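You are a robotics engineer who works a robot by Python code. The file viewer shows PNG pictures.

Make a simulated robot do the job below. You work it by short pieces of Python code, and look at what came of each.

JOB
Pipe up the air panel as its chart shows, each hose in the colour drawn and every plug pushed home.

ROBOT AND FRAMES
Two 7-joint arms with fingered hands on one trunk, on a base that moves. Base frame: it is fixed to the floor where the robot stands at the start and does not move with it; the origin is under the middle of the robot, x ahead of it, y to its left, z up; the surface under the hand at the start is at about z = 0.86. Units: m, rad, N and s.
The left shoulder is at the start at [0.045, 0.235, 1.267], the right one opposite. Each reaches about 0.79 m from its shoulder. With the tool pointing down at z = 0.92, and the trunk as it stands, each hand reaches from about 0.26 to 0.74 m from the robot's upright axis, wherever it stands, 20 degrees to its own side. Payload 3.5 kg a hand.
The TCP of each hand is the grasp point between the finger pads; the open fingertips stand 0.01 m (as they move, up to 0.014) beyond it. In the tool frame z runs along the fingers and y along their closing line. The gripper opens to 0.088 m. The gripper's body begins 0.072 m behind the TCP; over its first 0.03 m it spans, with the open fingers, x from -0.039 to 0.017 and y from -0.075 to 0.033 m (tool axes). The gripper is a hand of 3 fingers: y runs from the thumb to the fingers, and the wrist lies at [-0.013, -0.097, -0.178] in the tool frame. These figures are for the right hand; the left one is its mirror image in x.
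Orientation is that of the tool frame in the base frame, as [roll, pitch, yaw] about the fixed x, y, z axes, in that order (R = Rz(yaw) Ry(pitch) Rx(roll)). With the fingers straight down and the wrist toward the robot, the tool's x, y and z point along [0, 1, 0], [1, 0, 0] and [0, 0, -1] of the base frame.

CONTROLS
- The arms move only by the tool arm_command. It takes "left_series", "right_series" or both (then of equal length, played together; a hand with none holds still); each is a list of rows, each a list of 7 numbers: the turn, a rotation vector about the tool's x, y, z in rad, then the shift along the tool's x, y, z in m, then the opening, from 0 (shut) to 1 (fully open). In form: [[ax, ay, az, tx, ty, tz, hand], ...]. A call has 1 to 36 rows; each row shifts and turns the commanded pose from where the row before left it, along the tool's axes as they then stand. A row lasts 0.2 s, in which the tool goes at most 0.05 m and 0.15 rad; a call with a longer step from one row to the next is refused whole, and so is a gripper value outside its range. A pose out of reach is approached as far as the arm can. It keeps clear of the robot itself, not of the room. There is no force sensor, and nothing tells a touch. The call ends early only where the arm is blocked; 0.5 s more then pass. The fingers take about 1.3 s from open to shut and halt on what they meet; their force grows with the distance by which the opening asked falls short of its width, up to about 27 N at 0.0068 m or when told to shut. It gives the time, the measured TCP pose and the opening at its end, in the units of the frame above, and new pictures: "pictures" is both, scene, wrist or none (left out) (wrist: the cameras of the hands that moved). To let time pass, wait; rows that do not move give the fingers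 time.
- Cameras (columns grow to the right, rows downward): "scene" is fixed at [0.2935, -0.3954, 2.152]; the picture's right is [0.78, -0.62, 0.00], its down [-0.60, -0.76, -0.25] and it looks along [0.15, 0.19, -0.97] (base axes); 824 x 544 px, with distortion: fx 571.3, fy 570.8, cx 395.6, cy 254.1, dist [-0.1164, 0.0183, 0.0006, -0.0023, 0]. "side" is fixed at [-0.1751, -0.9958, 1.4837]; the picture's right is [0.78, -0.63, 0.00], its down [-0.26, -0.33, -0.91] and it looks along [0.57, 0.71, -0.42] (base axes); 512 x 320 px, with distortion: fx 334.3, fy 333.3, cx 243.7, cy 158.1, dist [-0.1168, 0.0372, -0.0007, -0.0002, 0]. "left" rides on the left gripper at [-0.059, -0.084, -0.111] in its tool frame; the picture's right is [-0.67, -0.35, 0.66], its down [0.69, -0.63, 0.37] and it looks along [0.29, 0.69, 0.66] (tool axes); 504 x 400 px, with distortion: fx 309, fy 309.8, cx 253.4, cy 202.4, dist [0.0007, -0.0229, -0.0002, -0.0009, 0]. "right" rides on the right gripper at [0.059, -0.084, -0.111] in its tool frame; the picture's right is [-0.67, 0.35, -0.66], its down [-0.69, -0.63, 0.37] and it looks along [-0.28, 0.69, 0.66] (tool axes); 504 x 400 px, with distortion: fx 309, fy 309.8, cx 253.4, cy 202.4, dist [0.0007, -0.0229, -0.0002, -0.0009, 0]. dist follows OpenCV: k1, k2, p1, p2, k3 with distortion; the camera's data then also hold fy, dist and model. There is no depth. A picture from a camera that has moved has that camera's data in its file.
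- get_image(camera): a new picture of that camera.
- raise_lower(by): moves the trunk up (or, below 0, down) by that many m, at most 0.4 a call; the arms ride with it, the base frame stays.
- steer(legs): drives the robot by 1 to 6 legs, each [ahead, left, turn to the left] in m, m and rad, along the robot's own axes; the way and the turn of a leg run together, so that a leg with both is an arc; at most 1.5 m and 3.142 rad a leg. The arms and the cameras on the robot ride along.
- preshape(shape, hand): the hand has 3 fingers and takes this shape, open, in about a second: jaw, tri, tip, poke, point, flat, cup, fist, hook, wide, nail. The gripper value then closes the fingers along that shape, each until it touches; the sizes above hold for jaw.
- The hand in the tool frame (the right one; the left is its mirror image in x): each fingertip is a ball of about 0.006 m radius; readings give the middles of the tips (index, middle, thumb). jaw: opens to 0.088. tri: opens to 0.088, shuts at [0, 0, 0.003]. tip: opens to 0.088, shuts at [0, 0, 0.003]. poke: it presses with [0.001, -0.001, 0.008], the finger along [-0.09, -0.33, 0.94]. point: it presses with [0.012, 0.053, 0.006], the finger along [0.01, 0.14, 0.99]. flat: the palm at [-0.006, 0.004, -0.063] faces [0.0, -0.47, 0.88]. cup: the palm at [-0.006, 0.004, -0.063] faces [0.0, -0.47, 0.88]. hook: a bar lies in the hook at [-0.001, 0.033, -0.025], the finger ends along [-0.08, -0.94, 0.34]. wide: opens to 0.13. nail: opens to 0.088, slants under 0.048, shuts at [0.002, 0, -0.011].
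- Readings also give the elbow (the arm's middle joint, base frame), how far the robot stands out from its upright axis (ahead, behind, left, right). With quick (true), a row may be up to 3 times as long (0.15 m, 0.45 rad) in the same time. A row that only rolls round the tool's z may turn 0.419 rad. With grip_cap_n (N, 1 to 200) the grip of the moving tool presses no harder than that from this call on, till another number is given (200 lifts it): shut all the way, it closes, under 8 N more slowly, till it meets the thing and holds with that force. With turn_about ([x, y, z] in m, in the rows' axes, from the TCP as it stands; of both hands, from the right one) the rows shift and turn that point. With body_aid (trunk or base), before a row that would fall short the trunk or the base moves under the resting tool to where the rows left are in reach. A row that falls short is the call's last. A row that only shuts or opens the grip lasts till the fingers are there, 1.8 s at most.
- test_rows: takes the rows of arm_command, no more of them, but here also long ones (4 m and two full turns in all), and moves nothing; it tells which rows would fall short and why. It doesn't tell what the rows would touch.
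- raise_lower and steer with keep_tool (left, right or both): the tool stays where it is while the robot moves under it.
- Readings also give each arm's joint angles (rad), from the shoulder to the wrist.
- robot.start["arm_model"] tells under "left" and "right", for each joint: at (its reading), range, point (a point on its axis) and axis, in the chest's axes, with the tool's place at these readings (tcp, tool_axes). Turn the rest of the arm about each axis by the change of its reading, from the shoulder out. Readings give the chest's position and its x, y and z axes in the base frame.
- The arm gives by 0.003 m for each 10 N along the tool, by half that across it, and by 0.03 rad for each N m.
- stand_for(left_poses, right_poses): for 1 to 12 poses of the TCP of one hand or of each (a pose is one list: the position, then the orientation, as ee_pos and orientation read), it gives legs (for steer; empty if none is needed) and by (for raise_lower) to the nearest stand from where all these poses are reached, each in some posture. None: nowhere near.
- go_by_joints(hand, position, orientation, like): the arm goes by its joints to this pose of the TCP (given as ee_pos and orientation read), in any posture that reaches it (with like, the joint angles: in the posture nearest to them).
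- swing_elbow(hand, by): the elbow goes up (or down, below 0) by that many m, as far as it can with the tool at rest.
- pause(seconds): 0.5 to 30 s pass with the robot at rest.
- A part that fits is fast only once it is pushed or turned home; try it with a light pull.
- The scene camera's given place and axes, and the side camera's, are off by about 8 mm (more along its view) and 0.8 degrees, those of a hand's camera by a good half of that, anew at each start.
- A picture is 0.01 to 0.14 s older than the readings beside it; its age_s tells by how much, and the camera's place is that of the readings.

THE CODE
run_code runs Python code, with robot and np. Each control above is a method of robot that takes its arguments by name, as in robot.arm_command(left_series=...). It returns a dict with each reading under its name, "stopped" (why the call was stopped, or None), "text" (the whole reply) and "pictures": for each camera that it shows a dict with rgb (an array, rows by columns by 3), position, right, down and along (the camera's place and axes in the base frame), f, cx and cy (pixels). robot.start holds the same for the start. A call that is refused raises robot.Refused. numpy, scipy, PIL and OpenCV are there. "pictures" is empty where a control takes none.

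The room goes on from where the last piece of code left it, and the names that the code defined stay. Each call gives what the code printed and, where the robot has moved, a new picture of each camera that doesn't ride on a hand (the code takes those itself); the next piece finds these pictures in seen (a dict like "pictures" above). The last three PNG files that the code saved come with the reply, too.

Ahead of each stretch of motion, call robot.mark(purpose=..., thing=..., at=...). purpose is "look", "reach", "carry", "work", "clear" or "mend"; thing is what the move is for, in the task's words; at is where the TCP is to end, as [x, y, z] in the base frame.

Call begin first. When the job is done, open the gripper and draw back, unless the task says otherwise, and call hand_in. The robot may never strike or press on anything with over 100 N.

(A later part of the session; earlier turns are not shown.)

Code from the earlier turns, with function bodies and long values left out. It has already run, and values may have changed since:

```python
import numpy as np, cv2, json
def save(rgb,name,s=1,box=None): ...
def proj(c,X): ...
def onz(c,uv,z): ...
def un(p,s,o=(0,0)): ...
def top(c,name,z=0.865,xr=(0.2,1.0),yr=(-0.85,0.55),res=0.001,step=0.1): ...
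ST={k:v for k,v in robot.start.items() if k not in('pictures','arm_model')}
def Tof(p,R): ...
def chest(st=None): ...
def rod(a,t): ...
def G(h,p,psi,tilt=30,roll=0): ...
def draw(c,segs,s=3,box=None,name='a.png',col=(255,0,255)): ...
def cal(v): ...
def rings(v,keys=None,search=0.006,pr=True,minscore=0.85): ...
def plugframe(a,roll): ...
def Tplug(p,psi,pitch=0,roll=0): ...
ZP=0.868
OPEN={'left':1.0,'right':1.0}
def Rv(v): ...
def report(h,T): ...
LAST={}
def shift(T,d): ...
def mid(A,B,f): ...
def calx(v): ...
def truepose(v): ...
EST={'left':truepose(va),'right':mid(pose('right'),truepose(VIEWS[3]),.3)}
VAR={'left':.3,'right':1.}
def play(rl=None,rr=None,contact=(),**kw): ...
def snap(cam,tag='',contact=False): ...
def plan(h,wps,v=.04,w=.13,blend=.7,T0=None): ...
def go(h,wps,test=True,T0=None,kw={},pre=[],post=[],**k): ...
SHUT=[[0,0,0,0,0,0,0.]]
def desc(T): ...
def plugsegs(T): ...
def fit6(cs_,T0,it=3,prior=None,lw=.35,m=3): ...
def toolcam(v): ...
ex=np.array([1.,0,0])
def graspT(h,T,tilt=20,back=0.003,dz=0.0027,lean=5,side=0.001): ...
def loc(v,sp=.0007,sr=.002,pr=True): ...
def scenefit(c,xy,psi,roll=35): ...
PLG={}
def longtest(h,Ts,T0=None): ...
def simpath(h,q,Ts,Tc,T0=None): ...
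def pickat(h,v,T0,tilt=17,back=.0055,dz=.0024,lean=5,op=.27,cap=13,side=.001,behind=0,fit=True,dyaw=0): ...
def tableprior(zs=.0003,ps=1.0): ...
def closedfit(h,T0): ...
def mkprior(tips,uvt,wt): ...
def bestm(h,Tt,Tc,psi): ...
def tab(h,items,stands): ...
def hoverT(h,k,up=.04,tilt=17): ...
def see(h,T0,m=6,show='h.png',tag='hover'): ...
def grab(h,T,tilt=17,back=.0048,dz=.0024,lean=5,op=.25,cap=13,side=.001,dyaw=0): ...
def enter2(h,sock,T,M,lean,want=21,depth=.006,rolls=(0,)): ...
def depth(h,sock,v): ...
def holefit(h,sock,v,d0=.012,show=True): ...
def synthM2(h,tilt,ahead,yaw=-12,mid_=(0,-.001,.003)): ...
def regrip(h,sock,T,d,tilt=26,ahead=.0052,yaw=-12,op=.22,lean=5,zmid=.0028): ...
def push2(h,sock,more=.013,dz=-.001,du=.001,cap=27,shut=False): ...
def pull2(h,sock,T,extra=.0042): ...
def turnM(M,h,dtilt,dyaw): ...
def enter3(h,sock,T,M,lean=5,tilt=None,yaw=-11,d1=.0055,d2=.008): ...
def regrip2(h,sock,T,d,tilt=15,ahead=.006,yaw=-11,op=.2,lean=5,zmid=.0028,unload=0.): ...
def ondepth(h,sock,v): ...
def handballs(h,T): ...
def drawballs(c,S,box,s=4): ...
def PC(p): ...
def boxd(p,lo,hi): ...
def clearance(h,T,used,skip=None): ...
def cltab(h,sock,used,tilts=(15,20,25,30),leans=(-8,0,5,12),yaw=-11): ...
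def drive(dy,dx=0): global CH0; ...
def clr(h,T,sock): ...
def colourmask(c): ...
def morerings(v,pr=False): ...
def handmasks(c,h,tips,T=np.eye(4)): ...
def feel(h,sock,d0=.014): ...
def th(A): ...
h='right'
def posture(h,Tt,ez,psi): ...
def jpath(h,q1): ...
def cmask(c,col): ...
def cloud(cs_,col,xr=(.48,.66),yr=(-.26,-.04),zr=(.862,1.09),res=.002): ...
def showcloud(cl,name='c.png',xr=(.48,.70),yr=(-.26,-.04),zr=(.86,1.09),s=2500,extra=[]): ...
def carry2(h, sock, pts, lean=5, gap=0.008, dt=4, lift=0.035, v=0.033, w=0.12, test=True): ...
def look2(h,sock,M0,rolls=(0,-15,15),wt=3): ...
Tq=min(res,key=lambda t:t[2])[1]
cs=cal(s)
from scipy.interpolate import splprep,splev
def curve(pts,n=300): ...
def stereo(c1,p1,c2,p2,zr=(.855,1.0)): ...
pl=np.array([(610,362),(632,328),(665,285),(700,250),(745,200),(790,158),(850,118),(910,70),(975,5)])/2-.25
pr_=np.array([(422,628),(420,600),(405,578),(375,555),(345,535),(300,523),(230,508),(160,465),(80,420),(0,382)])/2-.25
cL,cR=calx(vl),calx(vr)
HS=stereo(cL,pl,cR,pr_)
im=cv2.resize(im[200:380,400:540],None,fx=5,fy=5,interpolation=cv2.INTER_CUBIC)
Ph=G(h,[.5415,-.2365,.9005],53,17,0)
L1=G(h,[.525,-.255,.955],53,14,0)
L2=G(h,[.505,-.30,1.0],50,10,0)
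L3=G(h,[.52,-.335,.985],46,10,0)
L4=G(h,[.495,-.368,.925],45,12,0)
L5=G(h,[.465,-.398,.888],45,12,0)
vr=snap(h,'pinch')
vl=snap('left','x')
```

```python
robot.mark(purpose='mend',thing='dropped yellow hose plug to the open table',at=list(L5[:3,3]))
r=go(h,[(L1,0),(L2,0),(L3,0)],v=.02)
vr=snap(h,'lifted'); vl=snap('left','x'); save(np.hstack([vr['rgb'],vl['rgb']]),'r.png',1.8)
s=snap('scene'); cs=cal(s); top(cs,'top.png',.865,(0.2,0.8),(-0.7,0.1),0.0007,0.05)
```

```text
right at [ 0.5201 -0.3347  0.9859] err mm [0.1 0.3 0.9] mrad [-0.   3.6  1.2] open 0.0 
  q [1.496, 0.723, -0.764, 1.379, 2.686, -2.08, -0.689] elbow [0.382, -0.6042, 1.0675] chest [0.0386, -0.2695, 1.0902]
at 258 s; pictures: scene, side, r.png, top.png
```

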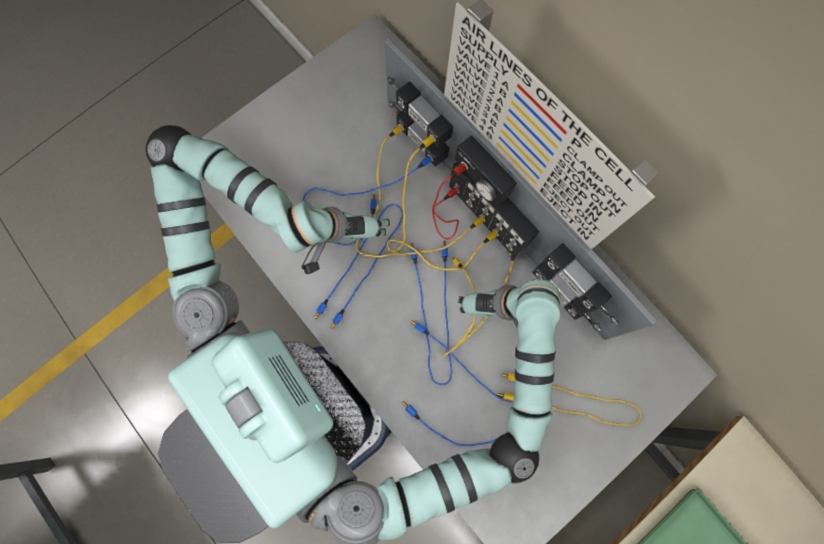

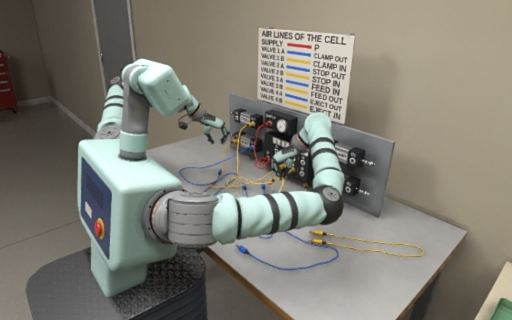

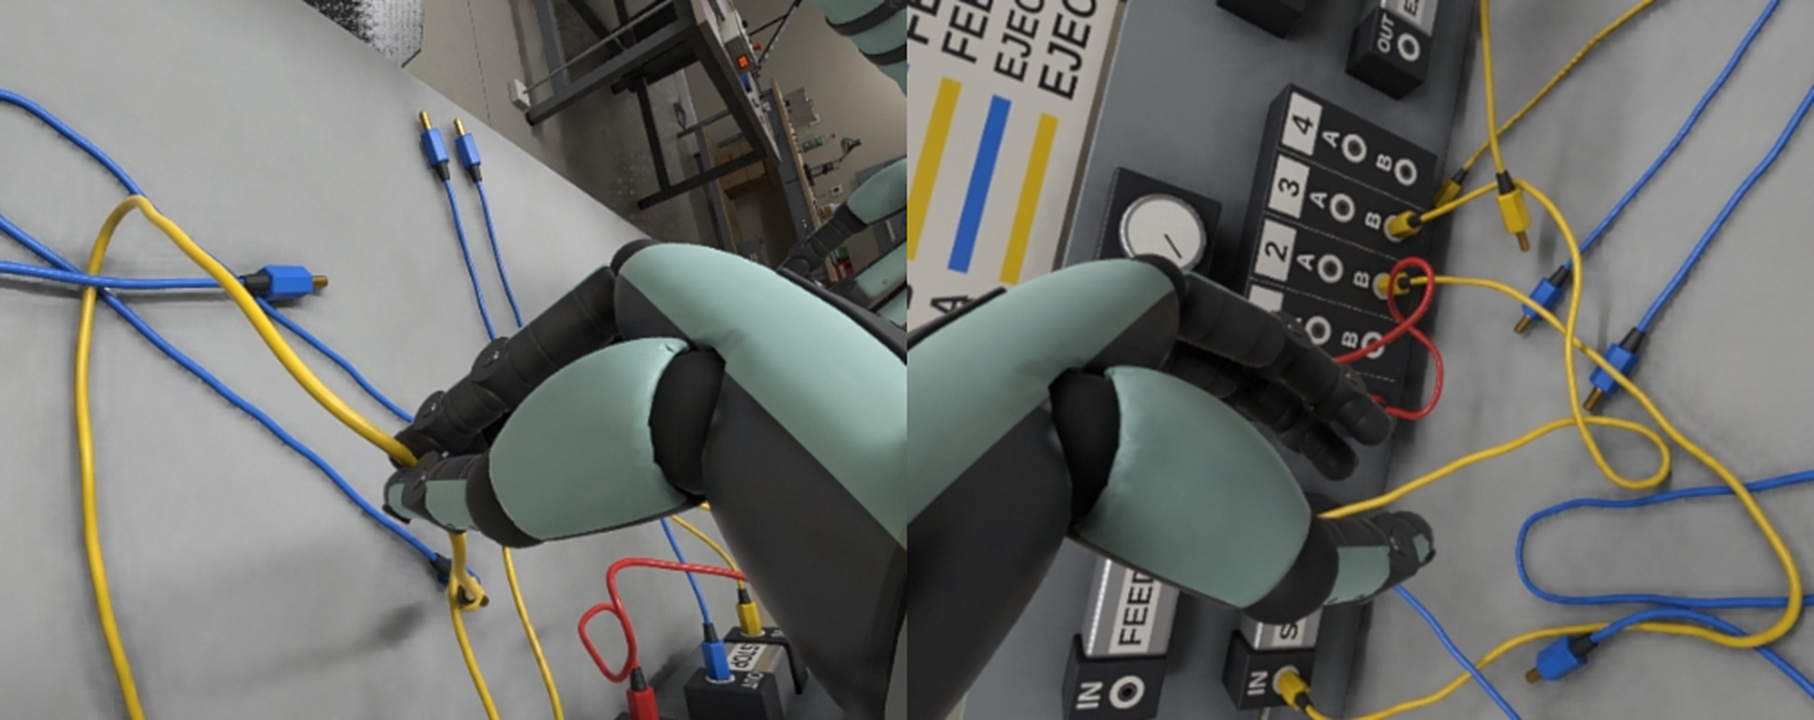

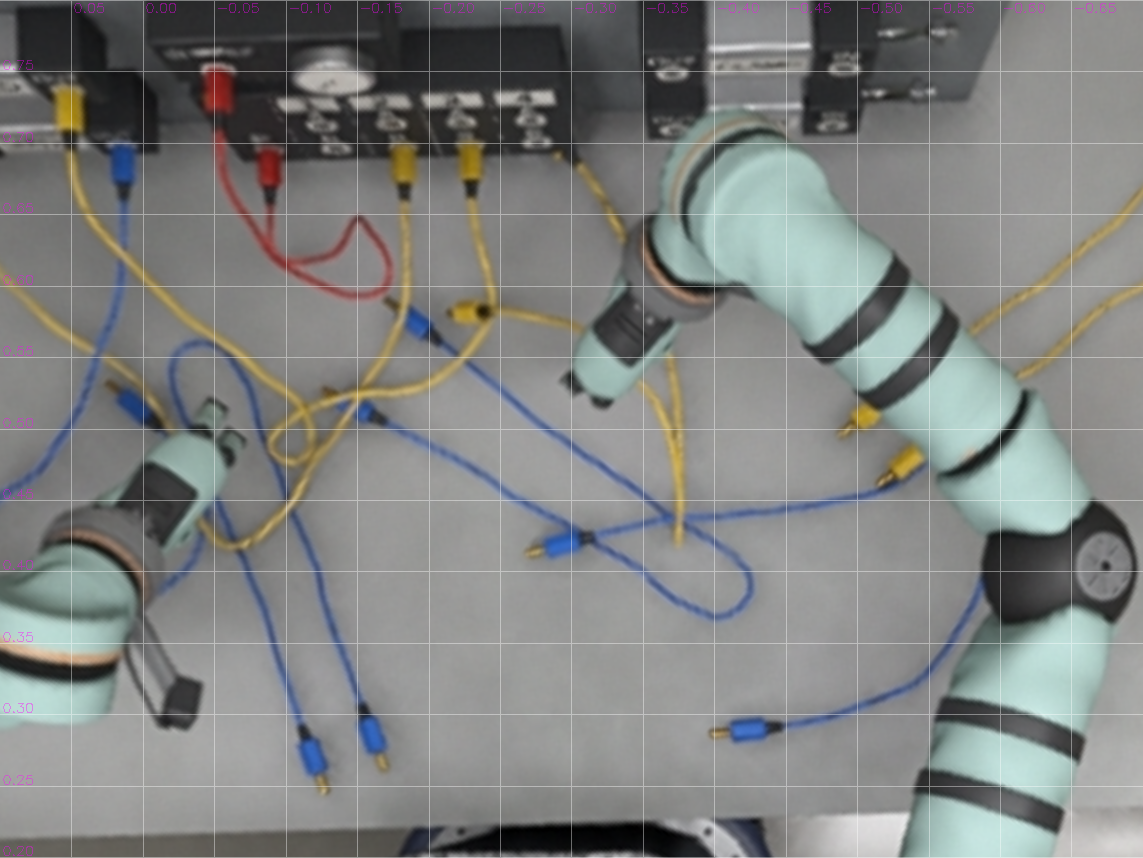

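```python
L3b=G(h,[.53,-.30,1.065],40,10,0); L3c=G(h,[.53,-.35,1.065],36,10,0)
print(longtest(h,[L3b,L3c]))
r=go(h,[(L3b,0),(L3c,0)],v=.02)
vr=snap(h,'lifted'); vl=snap('left','x'); save(np.hstack([vr['rgb'],vl['rgb']]),'r.png',1.8)
s=snap('scene'); cs=cal(s); top(cs,'top.png',.865,(0.2,0.8),(-0.7,0.1),0.0007,0.05)
```

```text
every row is in reach
right at [ 0.5291 -0.3518  1.0647] err mm [-0.9 -1.8 -0.3] mrad [ 0.4 -1.5  2.2] open 0.0 
  q [1.648, 0.81, -0.768, 1.335, 2.768, -2.077, -0.527] elbow [0.3797, -0.6142, 1.1193] chest [0.0387, -0.2697, 1.0902]
at 261 s; pictures: scene, side, r.png, top.png
```

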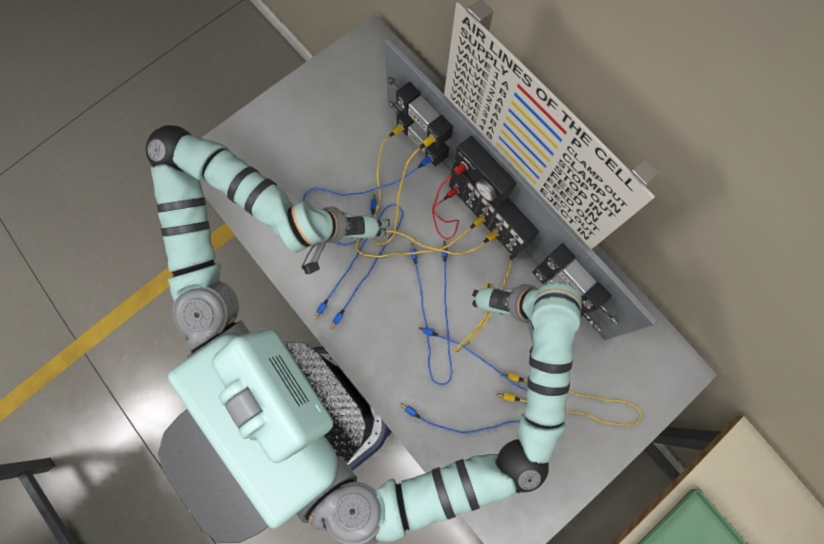

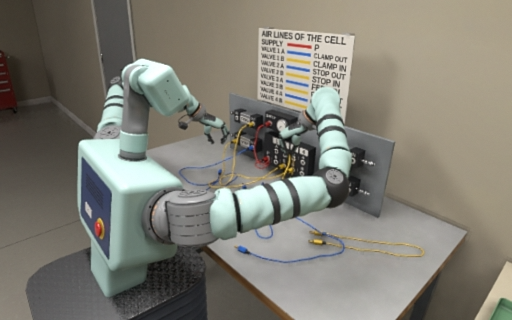

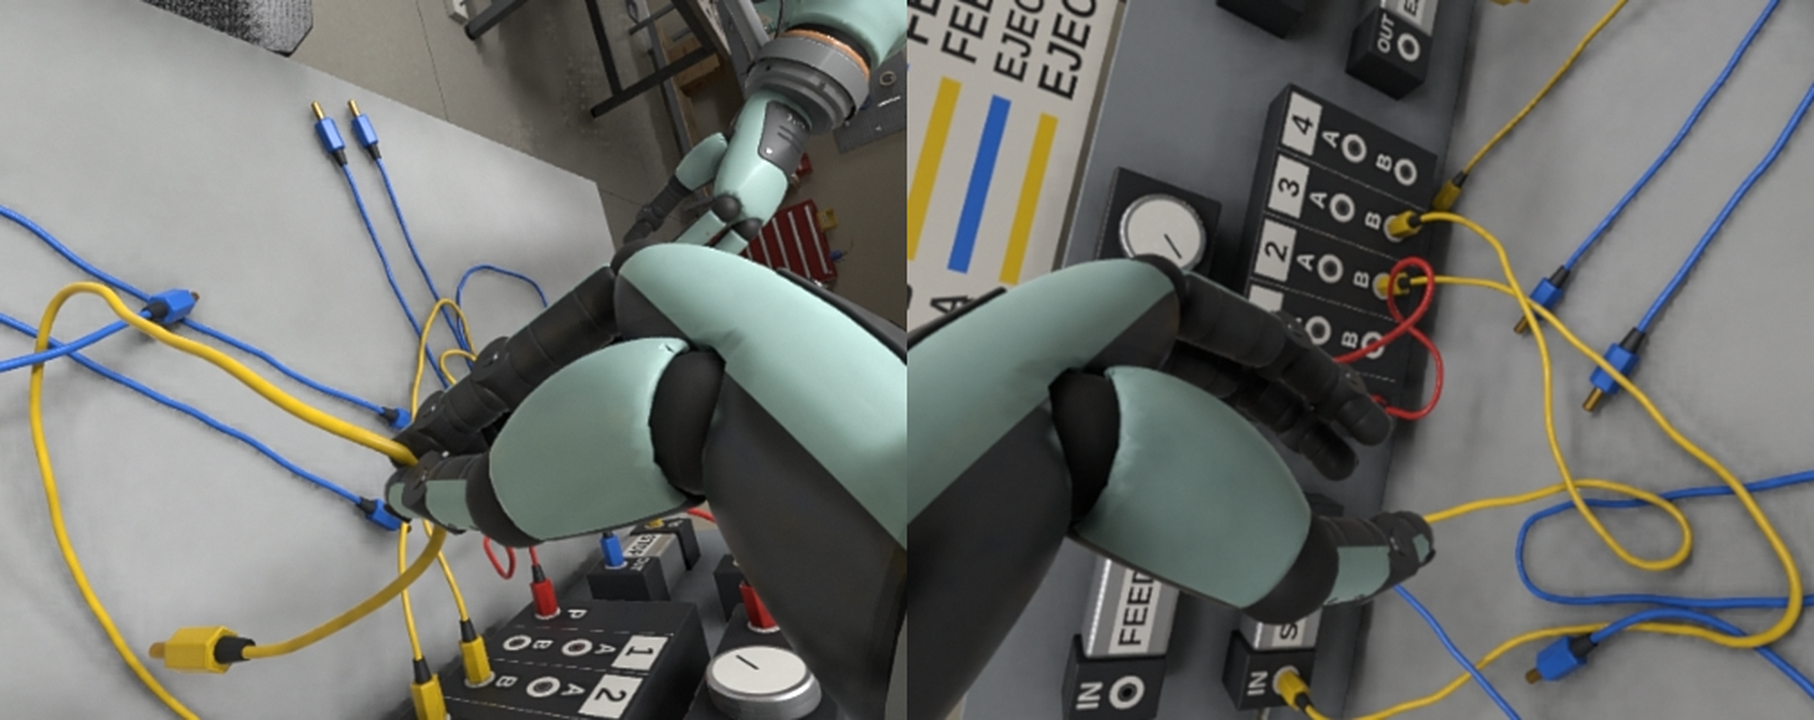

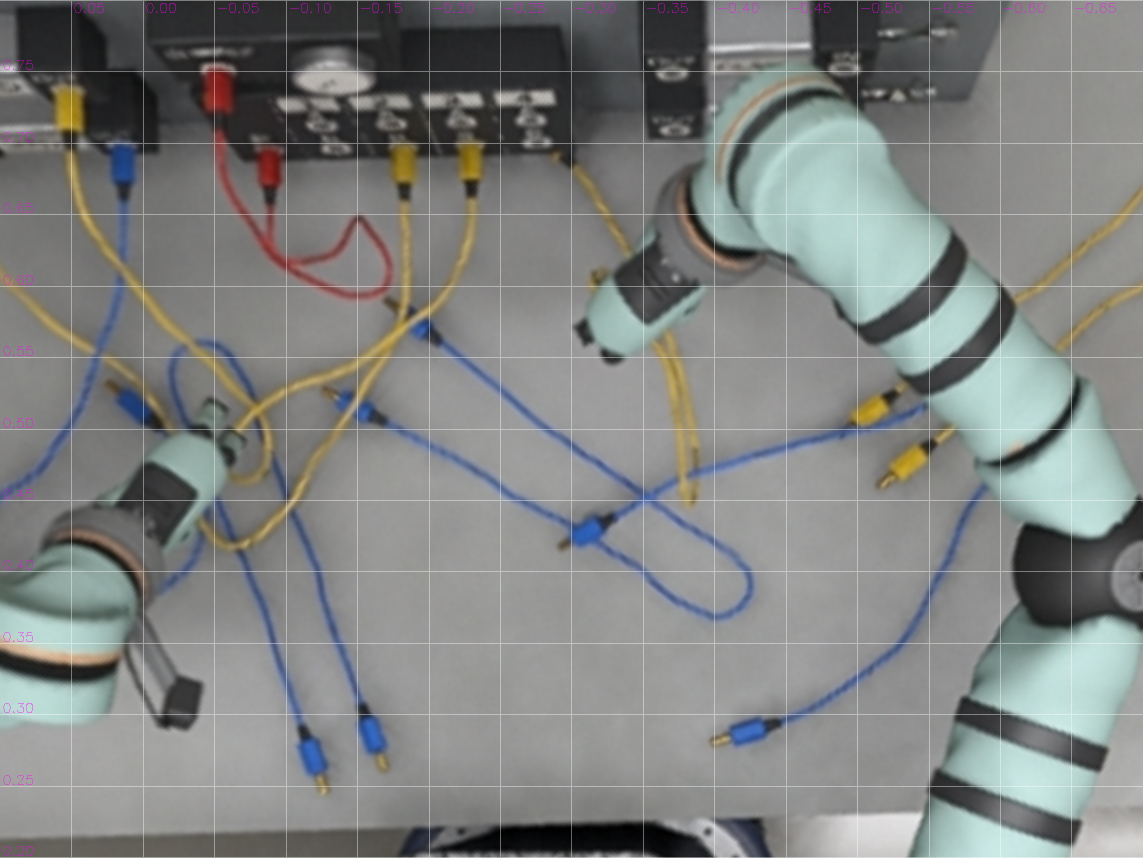

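```python
rings(vr,pr=False); loc(vr,.001,.003); cR=calx(vr); cR['occ']=None
uvb,uvt=np.array([200,648])/1.8,np.array([150,652])/1.8
res=[]
for dist in(.15,.19,.23):
    pb=cR['position']+dist*un(onz(cR,[uvb],.87)[0]-cR['position']); T0=Tof(pb,plugframe(un(np.array([.05,0.02,-1.])),0.))
    for ro in(0,30):
        Tq,e,sd=fit6([cR],T0@Tof([0,0,0],rod(ex,np.radians(ro))),it=4,m=4); res.append((e,Tq)); print(desc(Tq),round(e,2))
Tq=min(res,key=lambda t:t[0])[1]; draw(cR,plugsegs(Tq),6,(60,320,170,400),'a.png'); print(proj(cs,Tq[:3,3]),onz(cs,proj(cs,Tq[:3,3]),.865))
```

```text
loc right ['1A', '1B', '2A'] tcp shift mm [0.29 0.13 0.21] rot [ 0.2 -1.  -0.1] max px 0.03
Traceback (most recent call last):
  File "code162", line 5, in <module>
    pb=cR['position']+dist*un(onz(cR,[uvb],.87)[0]-cR['position']); T0=Tof(pb,plugframe(un(np.array([.05,0.02,-1.])),0.))
                           ~~^^^^^^^^^^^^^^^^^^^^^^^^^^^^^^^^^^^^^
TypeError: un() missing 1 required positional argument: 's'
at 261 s; pictures: none, as the robot has not moved
```

```python
unit=lambda a:np.asarray(a,float)/np.linalg.norm(a)
res=[]
for dist in(.15,.19):
    pb=cR['position']+dist*unit(onz(cR,[uvb],.87)[0]-cR['position']); T0=Tof(pb,plugframe(unit([.15,0.08,-1.]),0.))
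    for ro in(0,30):
        Tq,e,sd=fit6([cR],T0@Tof([0,0,0],rod(ex,np.radians(ro))),it=4,m=4); res.append((e,Tq)); print(desc(Tq),round(e,2))
Tq=min(res,key=lambda t:t[0])[1]; draw(cR,plugsegs(Tq),6,(60,320,170,400),'a.png'); print(onz(cs,proj(cs,Tq[:3,3]),.865))
```

```text
c [ 0.5657 -0.3854  0.9939] yaw 42.6 pitch -80.4 roll 26.4 tip [ 0.5691 -0.3823  0.967 ] 1.3
c [ 0.5707 -0.3784  0.9801] yaw 39.7 pitch -78.5 roll 21.5 tip [ 0.5749 -0.3749  0.9533] 1.25
c [ 0.5734 -0.374   0.9698] yaw 40.8 pitch -79.9 roll 10.6 tip [ 0.577  -0.3709  0.9429] 1.22
c [ 0.576  -0.3699  0.9598] yaw 34.6 pitch -81.2 roll 3.0 tip [ 0.5794 -0.3676  0.9328] 1.25
[[ 0.5983 -0.3723  0.865 ]]
at 261 s; pictures: a.png
```

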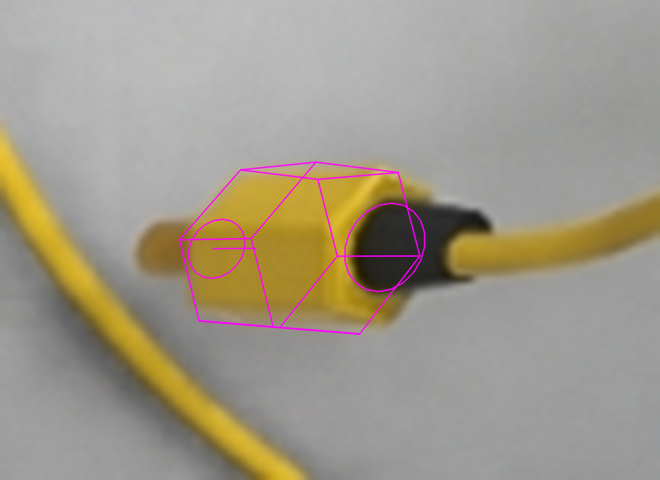

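```python
sd_=snap('side'); cS=cal(sd_); im=cv2.resize(np.asarray(cS['rgb'],np.uint8)[120:210,250:330],None,fx=9,fy=9,interpolation=cv2.INTER_CUBIC)
for uv,col in(((78,362),(255,0,255)),((136,362),(0,255,255))):
    for z in np.arange(.90,1.04,.02):
        p=onz(cR,[uv],z)[0]; q=tuple(((proj(cS,p)[0]-[250,120]+.5)*9).astype(int)); cv2.circle(im,q,3,col,-1); cv2.putText(im,'%.2f'%z,q,0,.35,col)
        print(uv,np.round(p,3))
save(im,'b.png')
```

```text
(78, 362) [ 0.584 -0.366  0.9  ]
(78, 362) [ 0.579 -0.373  0.92 ]
(78, 362) [ 0.574 -0.38   0.94 ]
(78, 362) [ 0.569 -0.387  0.96 ]
(78, 362) [ 0.564 -0.394  0.98 ]
(78, 362) [ 0.559 -0.401  1.   ]
(78, 362) [ 0.554 -0.408  1.02 ]
(78, 362) [ 0.549 -0.415  1.04 ]
(136, 362) [ 0.604 -0.322  0.9  ]
(136, 362) [ 0.597 -0.332  0.92 ]
(136, 362) [ 0.591 -0.343  0.94 ]
(136, 362) [ 0.585 -0.353  0.96 ]
(136, 362) [ 0.578 -0.364  0.98 ]
(136, 362) [ 0.572 -0.374  1.   ]
(136, 362) [ 0.565 -0.384  1.02 ]
(136, 362) [ 0.559 -0.395  1.04 ]
at 265 s; pictures: b.png
```

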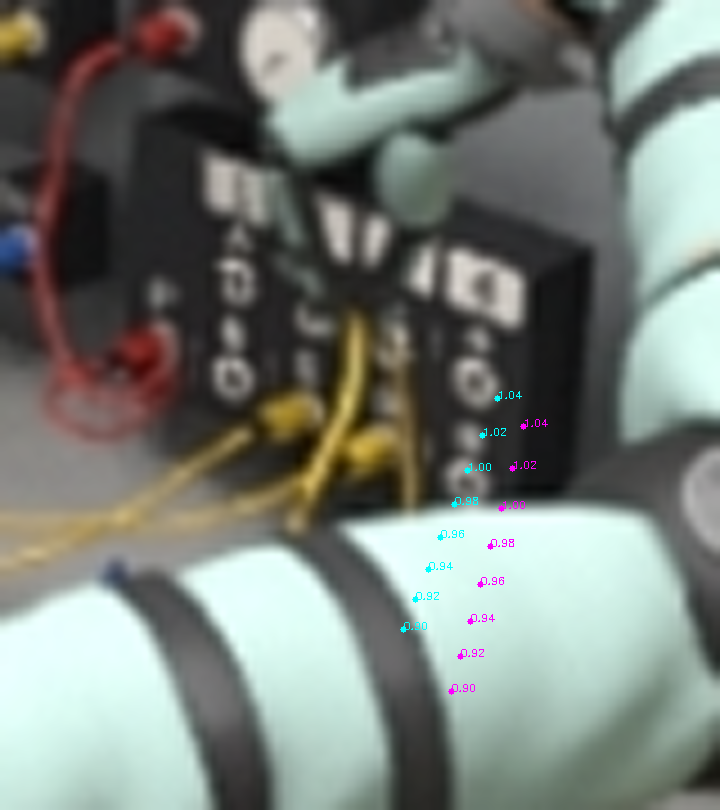

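```python
ims=[]
for i in range(3):
    vr=snap(h,'dangle'); ims.append(vr['rgb'][250:,:300])
save(np.hstack(ims),'r.png',2)
s=snap('scene'); cs=cal(s); top(cs,'top.png',.865,(0.35,0.75),(-0.6,-0.1),0.0006,0.05)
```

```text
at 267 s; pictures: r.png, top.png
```

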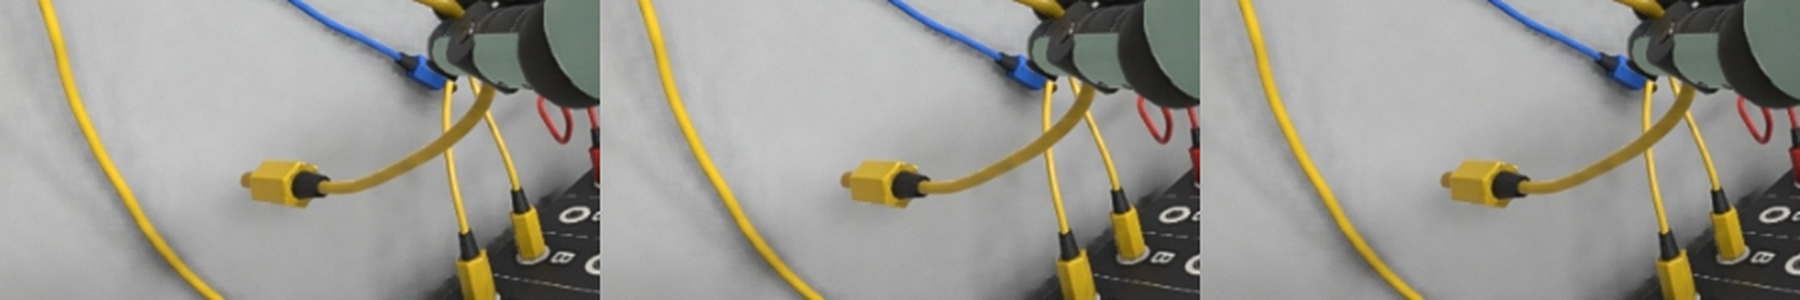

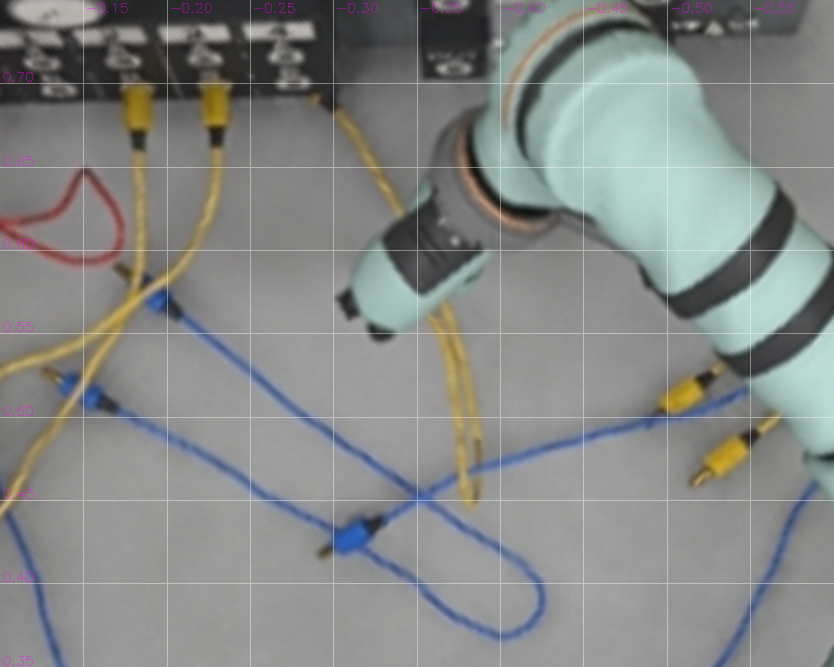

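```python
rings(vr,pr=False); loc(vr,.001,.003,pr=False); cR=calx(vr); cR['occ']=None; uvb=np.array([139,341])
res=[]
for dist in(.15,.19):
    pb=cR['position']+dist*unit(onz(cR,[uvb],.87)[0]-cR['position']); T0=Tof(pb,plugframe(unit([.03,0.02,-1.]),0.))
    for ro in(0,30):
        Tq,e,sd=fit6([cR],T0@Tof([0,0,0],rod(ex,np.radians(ro))),it=4,m=4); res.append((e,Tq)); print(desc(Tq),round(e,2))
Tq=min(res,key=lambda t:t[0])[1]; draw(cR,plugsegs(Tq),6,(90,300,200,380),'a.png')
```

```text
c [ 0.5799 -0.3336  0.9373] yaw -130.8 pitch -87.8 roll 25.7 tip [ 0.5792 -0.3344  0.91  ] 0.55
c [ 0.577  -0.3397  0.9487] yaw 152.7 pitch -89.5 roll 7.1 tip [ 0.5768 -0.3396  0.9214] 0.6
c [ 0.5804 -0.3327  0.9356] yaw -128.7 pitch -87.5 roll 28.1 tip [ 0.5796 -0.3337  0.9083] 0.56
c [ 0.5805 -0.3325  0.9351] yaw -128.3 pitch -87.4 roll 28.7 tip [ 0.5797 -0.3334  0.9078] 0.56
at 267 s; pictures: a.png
```

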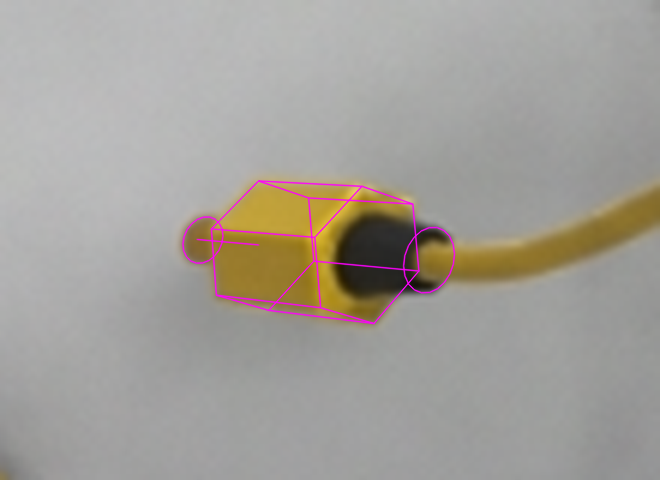

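```python
tp0=np.array([.578,-.279,.861]); dd=np.array([-.77,-.64,0])
Ls=[G(h,[.529,-.298,1.035],36,10,0)]+[G(h,tp0+dd*r_+[0,0,z_],40,12,0) for r_,z_ in((.062,.15),(.10,.134),(.145,.09),(.172,.047),(.182,.03))]
r=go(h,[(Ls[0],0,1)]+[(x,0,.8) for x in Ls[1:]],v=.022)
vr=snap(h,'laid'); save(vr['rgb'],'r.png',1.5)
s=snap('scene'); cs=cal(s); top(cs,'top.png',.865,(0.2,0.8),(-0.7,0.1),0.0007,0.05)
```

```text
right at [ 0.4374 -0.3955  0.8906] err mm [-0.46 -0.02 -0.4 ] mrad [-1.6 -2.1 -2.1] open 0.0 
  q [1.035, 0.942, -0.618, 1.906, 2.41, -1.808, -0.716] elbow [0.3041, -0.6986, 0.9872] chest [0.038, -0.27, 1.0906]
at 271 s; pictures: scene, side, r.png, top.png
```

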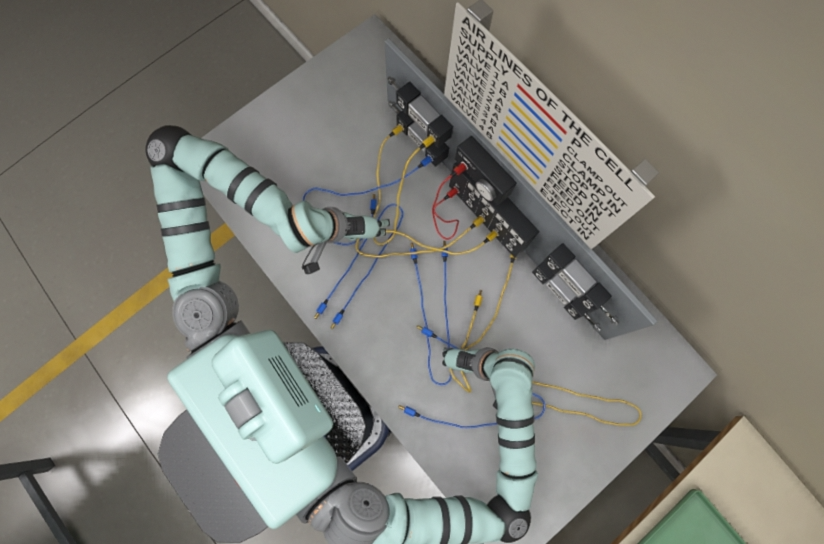

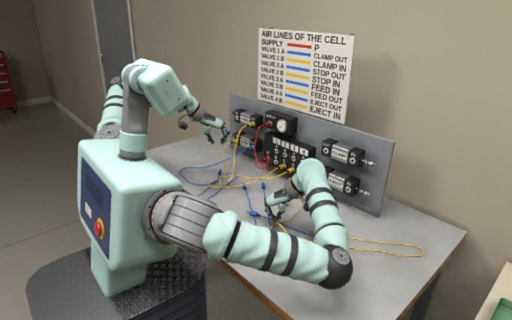

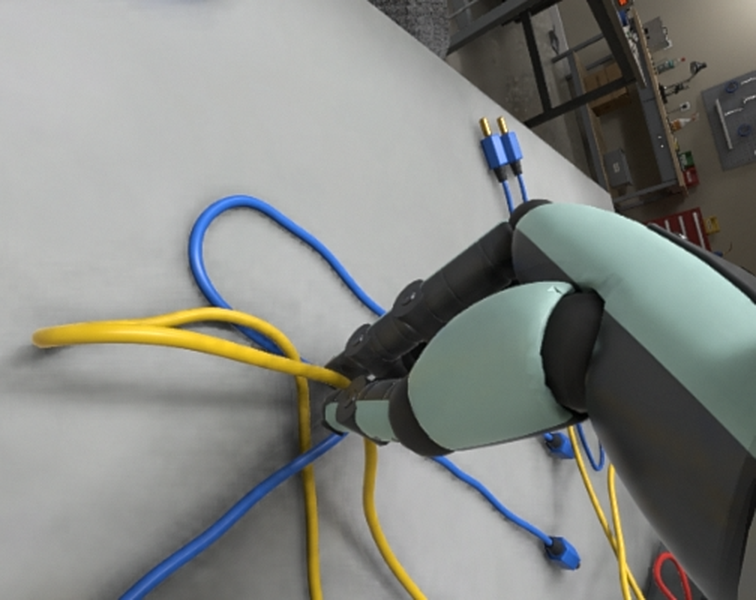

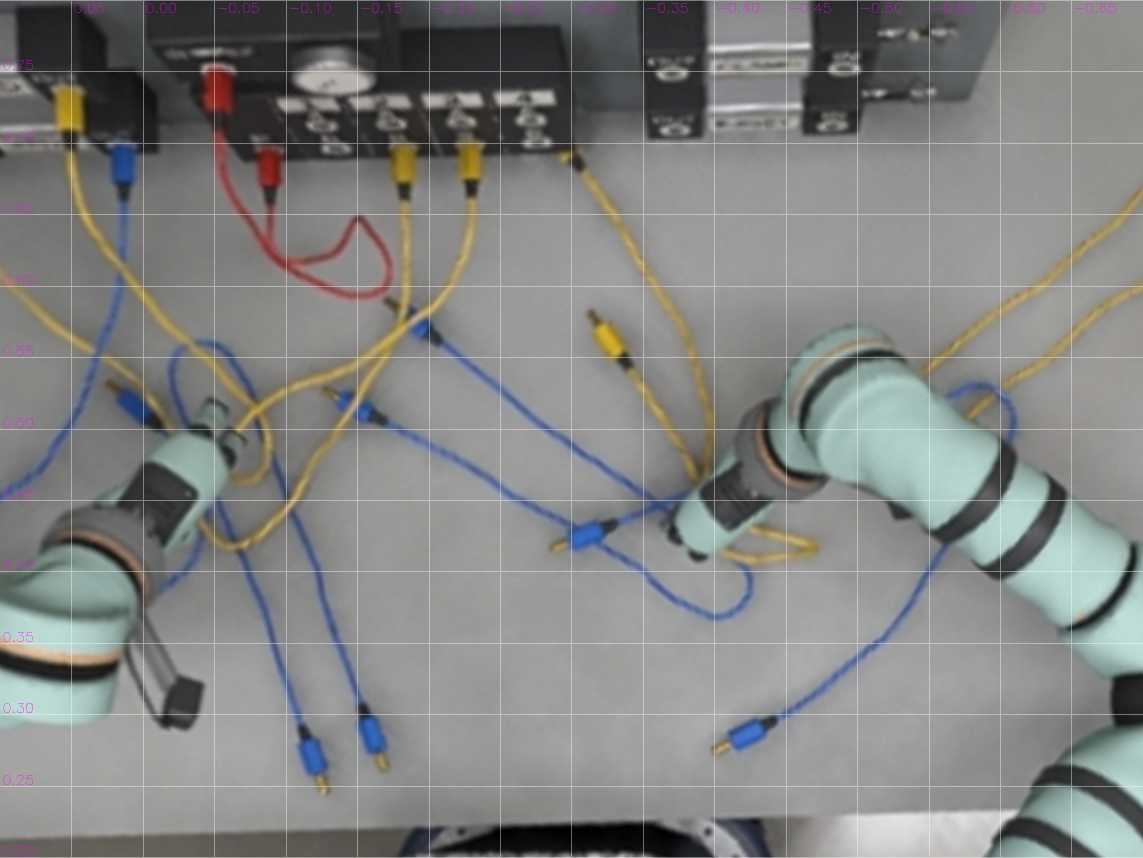

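```python
PLG['yR1b'],e=scenefit(cs,(.562,-.325),33); print(desc(PLG['yR1b']),e)
robot.mark(purpose='clear',thing='yellow hose',at=list(EST[h][:3,3]+[0,0,.04]))
play(rr=[[0,0,0,0,0,0,.24]])
Hv=hoverT(h,'yR1b',up=.045,tilt=14); A=shift(EST[h],[.005,.004,.04]); B=mid(A,Hv,.6); B[2,3]=.935
robot.mark(purpose='reach',thing=LAST['thing'],at=list(graspT(h,PLG['yR1b'],14)[:3,3]))
r=go(h,[(A,.24,.6),(B,.24),(Hv,.24)],v=.035)
s=snap('scene'); cs=cal(s); top(cs,'top.png',.865,(0.2,0.8),(-0.7,0.1),0.0007,0.05)
v,T,e=see(h,PLG['yR1b'],m=9)
```

```text
c [ 0.5602 -0.3276  0.8685] yaw 35.5 pitch 0.0 roll 35.0 tip [ 0.5825 -0.3117  0.8685] 0.43866778027968883
right at [ 0.5574 -0.3295  0.9166] err mm [ 1.4  -0.13  0.67] mrad [-4.7  4.6  2.1] open 0.0205 
  q [1.323, 0.646, -0.681, 1.29, 2.419, -1.866, -0.845] elbow [0.3686, -0.6026, 1.0149] chest [0.0384, -0.2697, 1.0906]
plug c [ 0.5619 -0.3203  0.8685] yaw 18.8 pitch 0.3 roll 41.3 tip [ 0.5877 -0.3114  0.8687] e 1.11 moved 7.5 mm
at 275 s; pictures: scene, side, top.png, h.png
```

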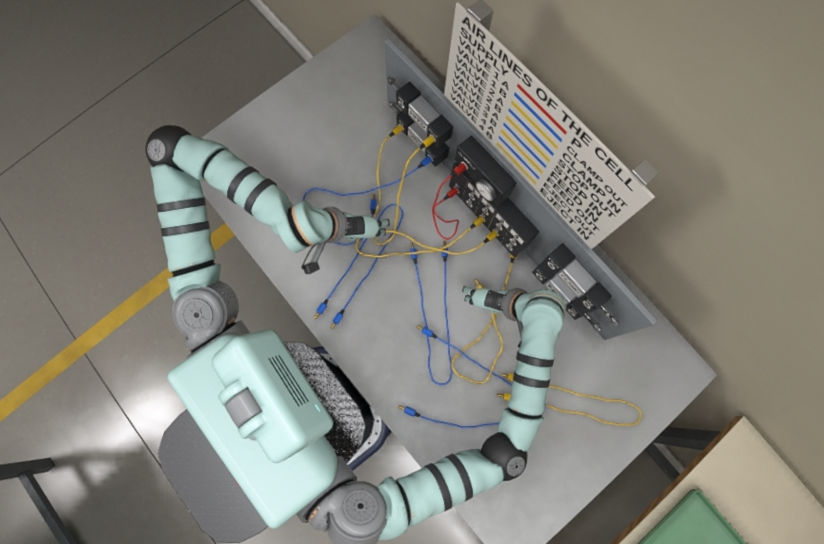

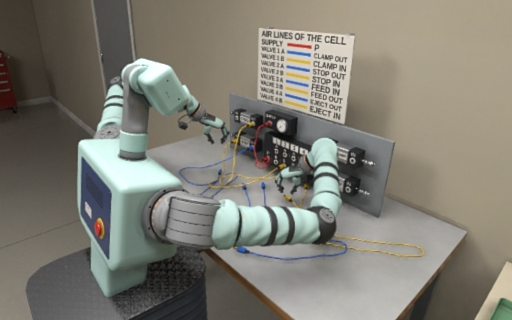

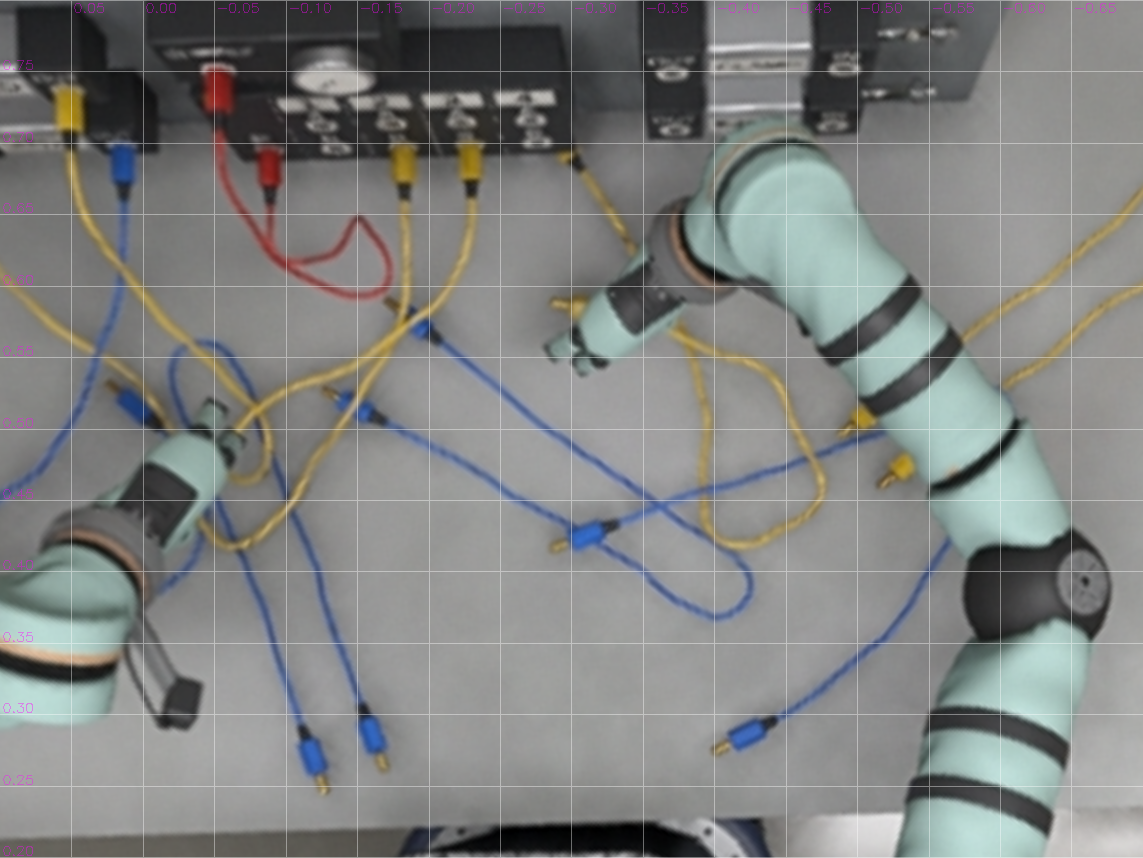

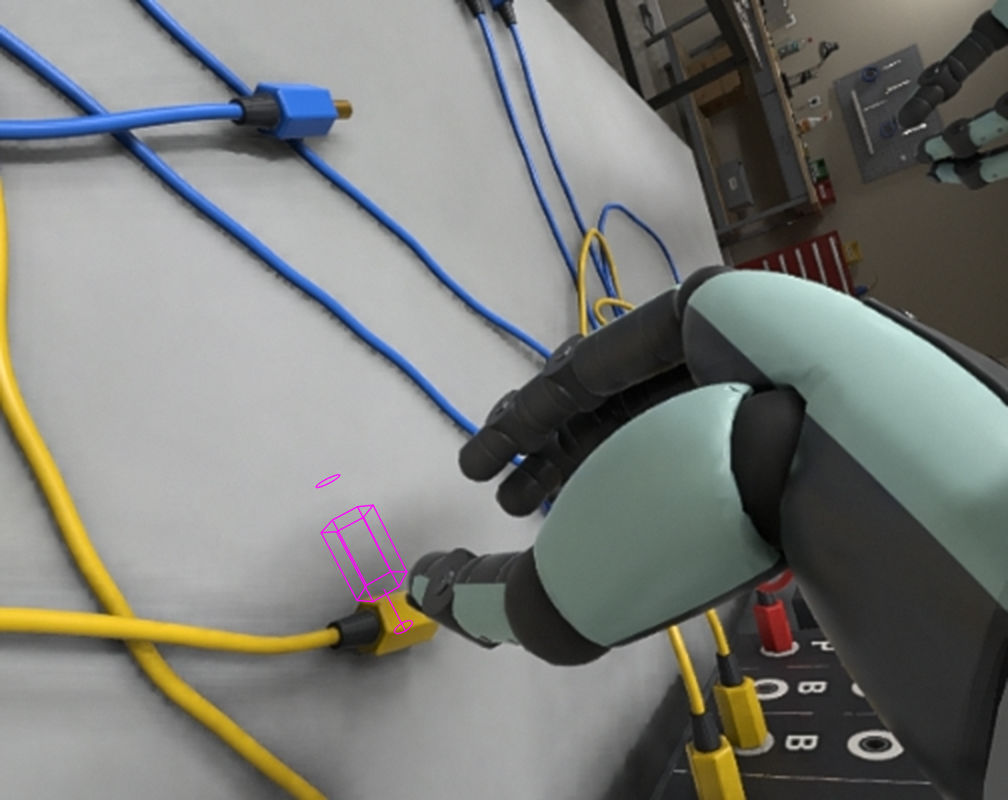

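```python
c=calx(v); c['occ'],_=handmasks(toolcam(v),h,v['tips']); T0=Tplug(np.array([.588,-.315,ZP]),np.radians(85),0,np.radians(30))
Tq,e,sd=fit6([c],T0,prior=tableprior(),m=7,it=4); print(desc(Tq),e); PLG['yR1b']=Tq
def both(wl,wr,v=.04,w=.13,delay=0):
    rl,_=plan('left',wl,v=v,w=w); rr,_=plan('right',wr,v=v,w=w); rl=[[0]*6+[OPEN['left']]]*delay+rl if delay>0 else rl; rr=[[0]*6+[OPEN['right']]]*(-delay)+rr if delay<0 else rr
    n=max(len(rl),len(rr)); rl=rl+[[0]*6+[rl[-1][6]]]*(n-len(rl)); rr=rr+[[0]*6+[rr[-1][6]]]*(n-len(rr))
    t=robot.test_rows(left_series=rl[:36],right_series=rr[:36])['text']; assert 'short' not in t,t
    r=play(rl=rl,rr=rr); report('left',wl[-1][0]); report('right',wr[-1][0]); return r
PkR=G('right',[.50,-.60,1.03],15,17,5); Hv=hoverT('left','yR1b',up=.045,tilt=17)
B=mid(EST['left'],Hv,.6); B[2,3]=1.01
print(clr('left',graspT('left',Tq,17),None))
robot.mark(purpose='reach',thing=LAST['thing'],at=list(graspT('left',Tq,17)[:3,3]))
r=both([(B,.24),(Hv,.24)],[(shift(EST['right'],[-.01,-.03,.05]),.24),(PkR,.24)],delay=1)
h='left'; v,T,e=see(h,PLG['yR1b'],m=7)
s=snap('scene'); cs=cal(s); top(cs,'top.png',.865,(0.2,0.8),(-0.8,0.0),0.0007,0.05)
```

```text
c [ 0.5836 -0.3136  0.8686] yaw 79.7 pitch -0.1 roll 45.3 tip [ 0.5885 -0.2867  0.8685] 0.7058052945394698
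valves 69 cyl 73 plugs 78
left at [ 0.5855 -0.3175  0.915 ] err mm [ 1.68  0.7  -0.93] mrad [2.5 0.2 3.6] open 0.0224 
  q [1.97, 0.408, -1.607, 1.47, 1.497, -1.642, 1.845] elbow [0.3943, -0.0655, 1.1548] chest [0.0381, -0.2721, 1.0912]
right at [ 0.4991 -0.6007  1.031 ] err mm [-0.9 -0.7  1. ] mrad [ 2.5 -5.  -2.2] open 0.0205 
  q [0.993, 1.422, -0.333, 1.56, 2.841, -1.915, -0.813] elbow [0.2268, -0.7782, 1.0889] chest [0.0381, -0.2721, 1.0912]
loc left ['1A', '1B', 'EO'] tcp shift mm [ 0.36 -0.14  0.11] rot [ 0.5 -0.2 -0.8] max px 0.03
plug c [ 0.5834 -0.3127  0.8685] yaw 79.8 pitch 0.2 roll 41.4 tip [ 0.5882 -0.2858  0.8686] e 0.53 moved 0.9 mm
at 278 s; pictures: scene, side, h.png, top.png
```

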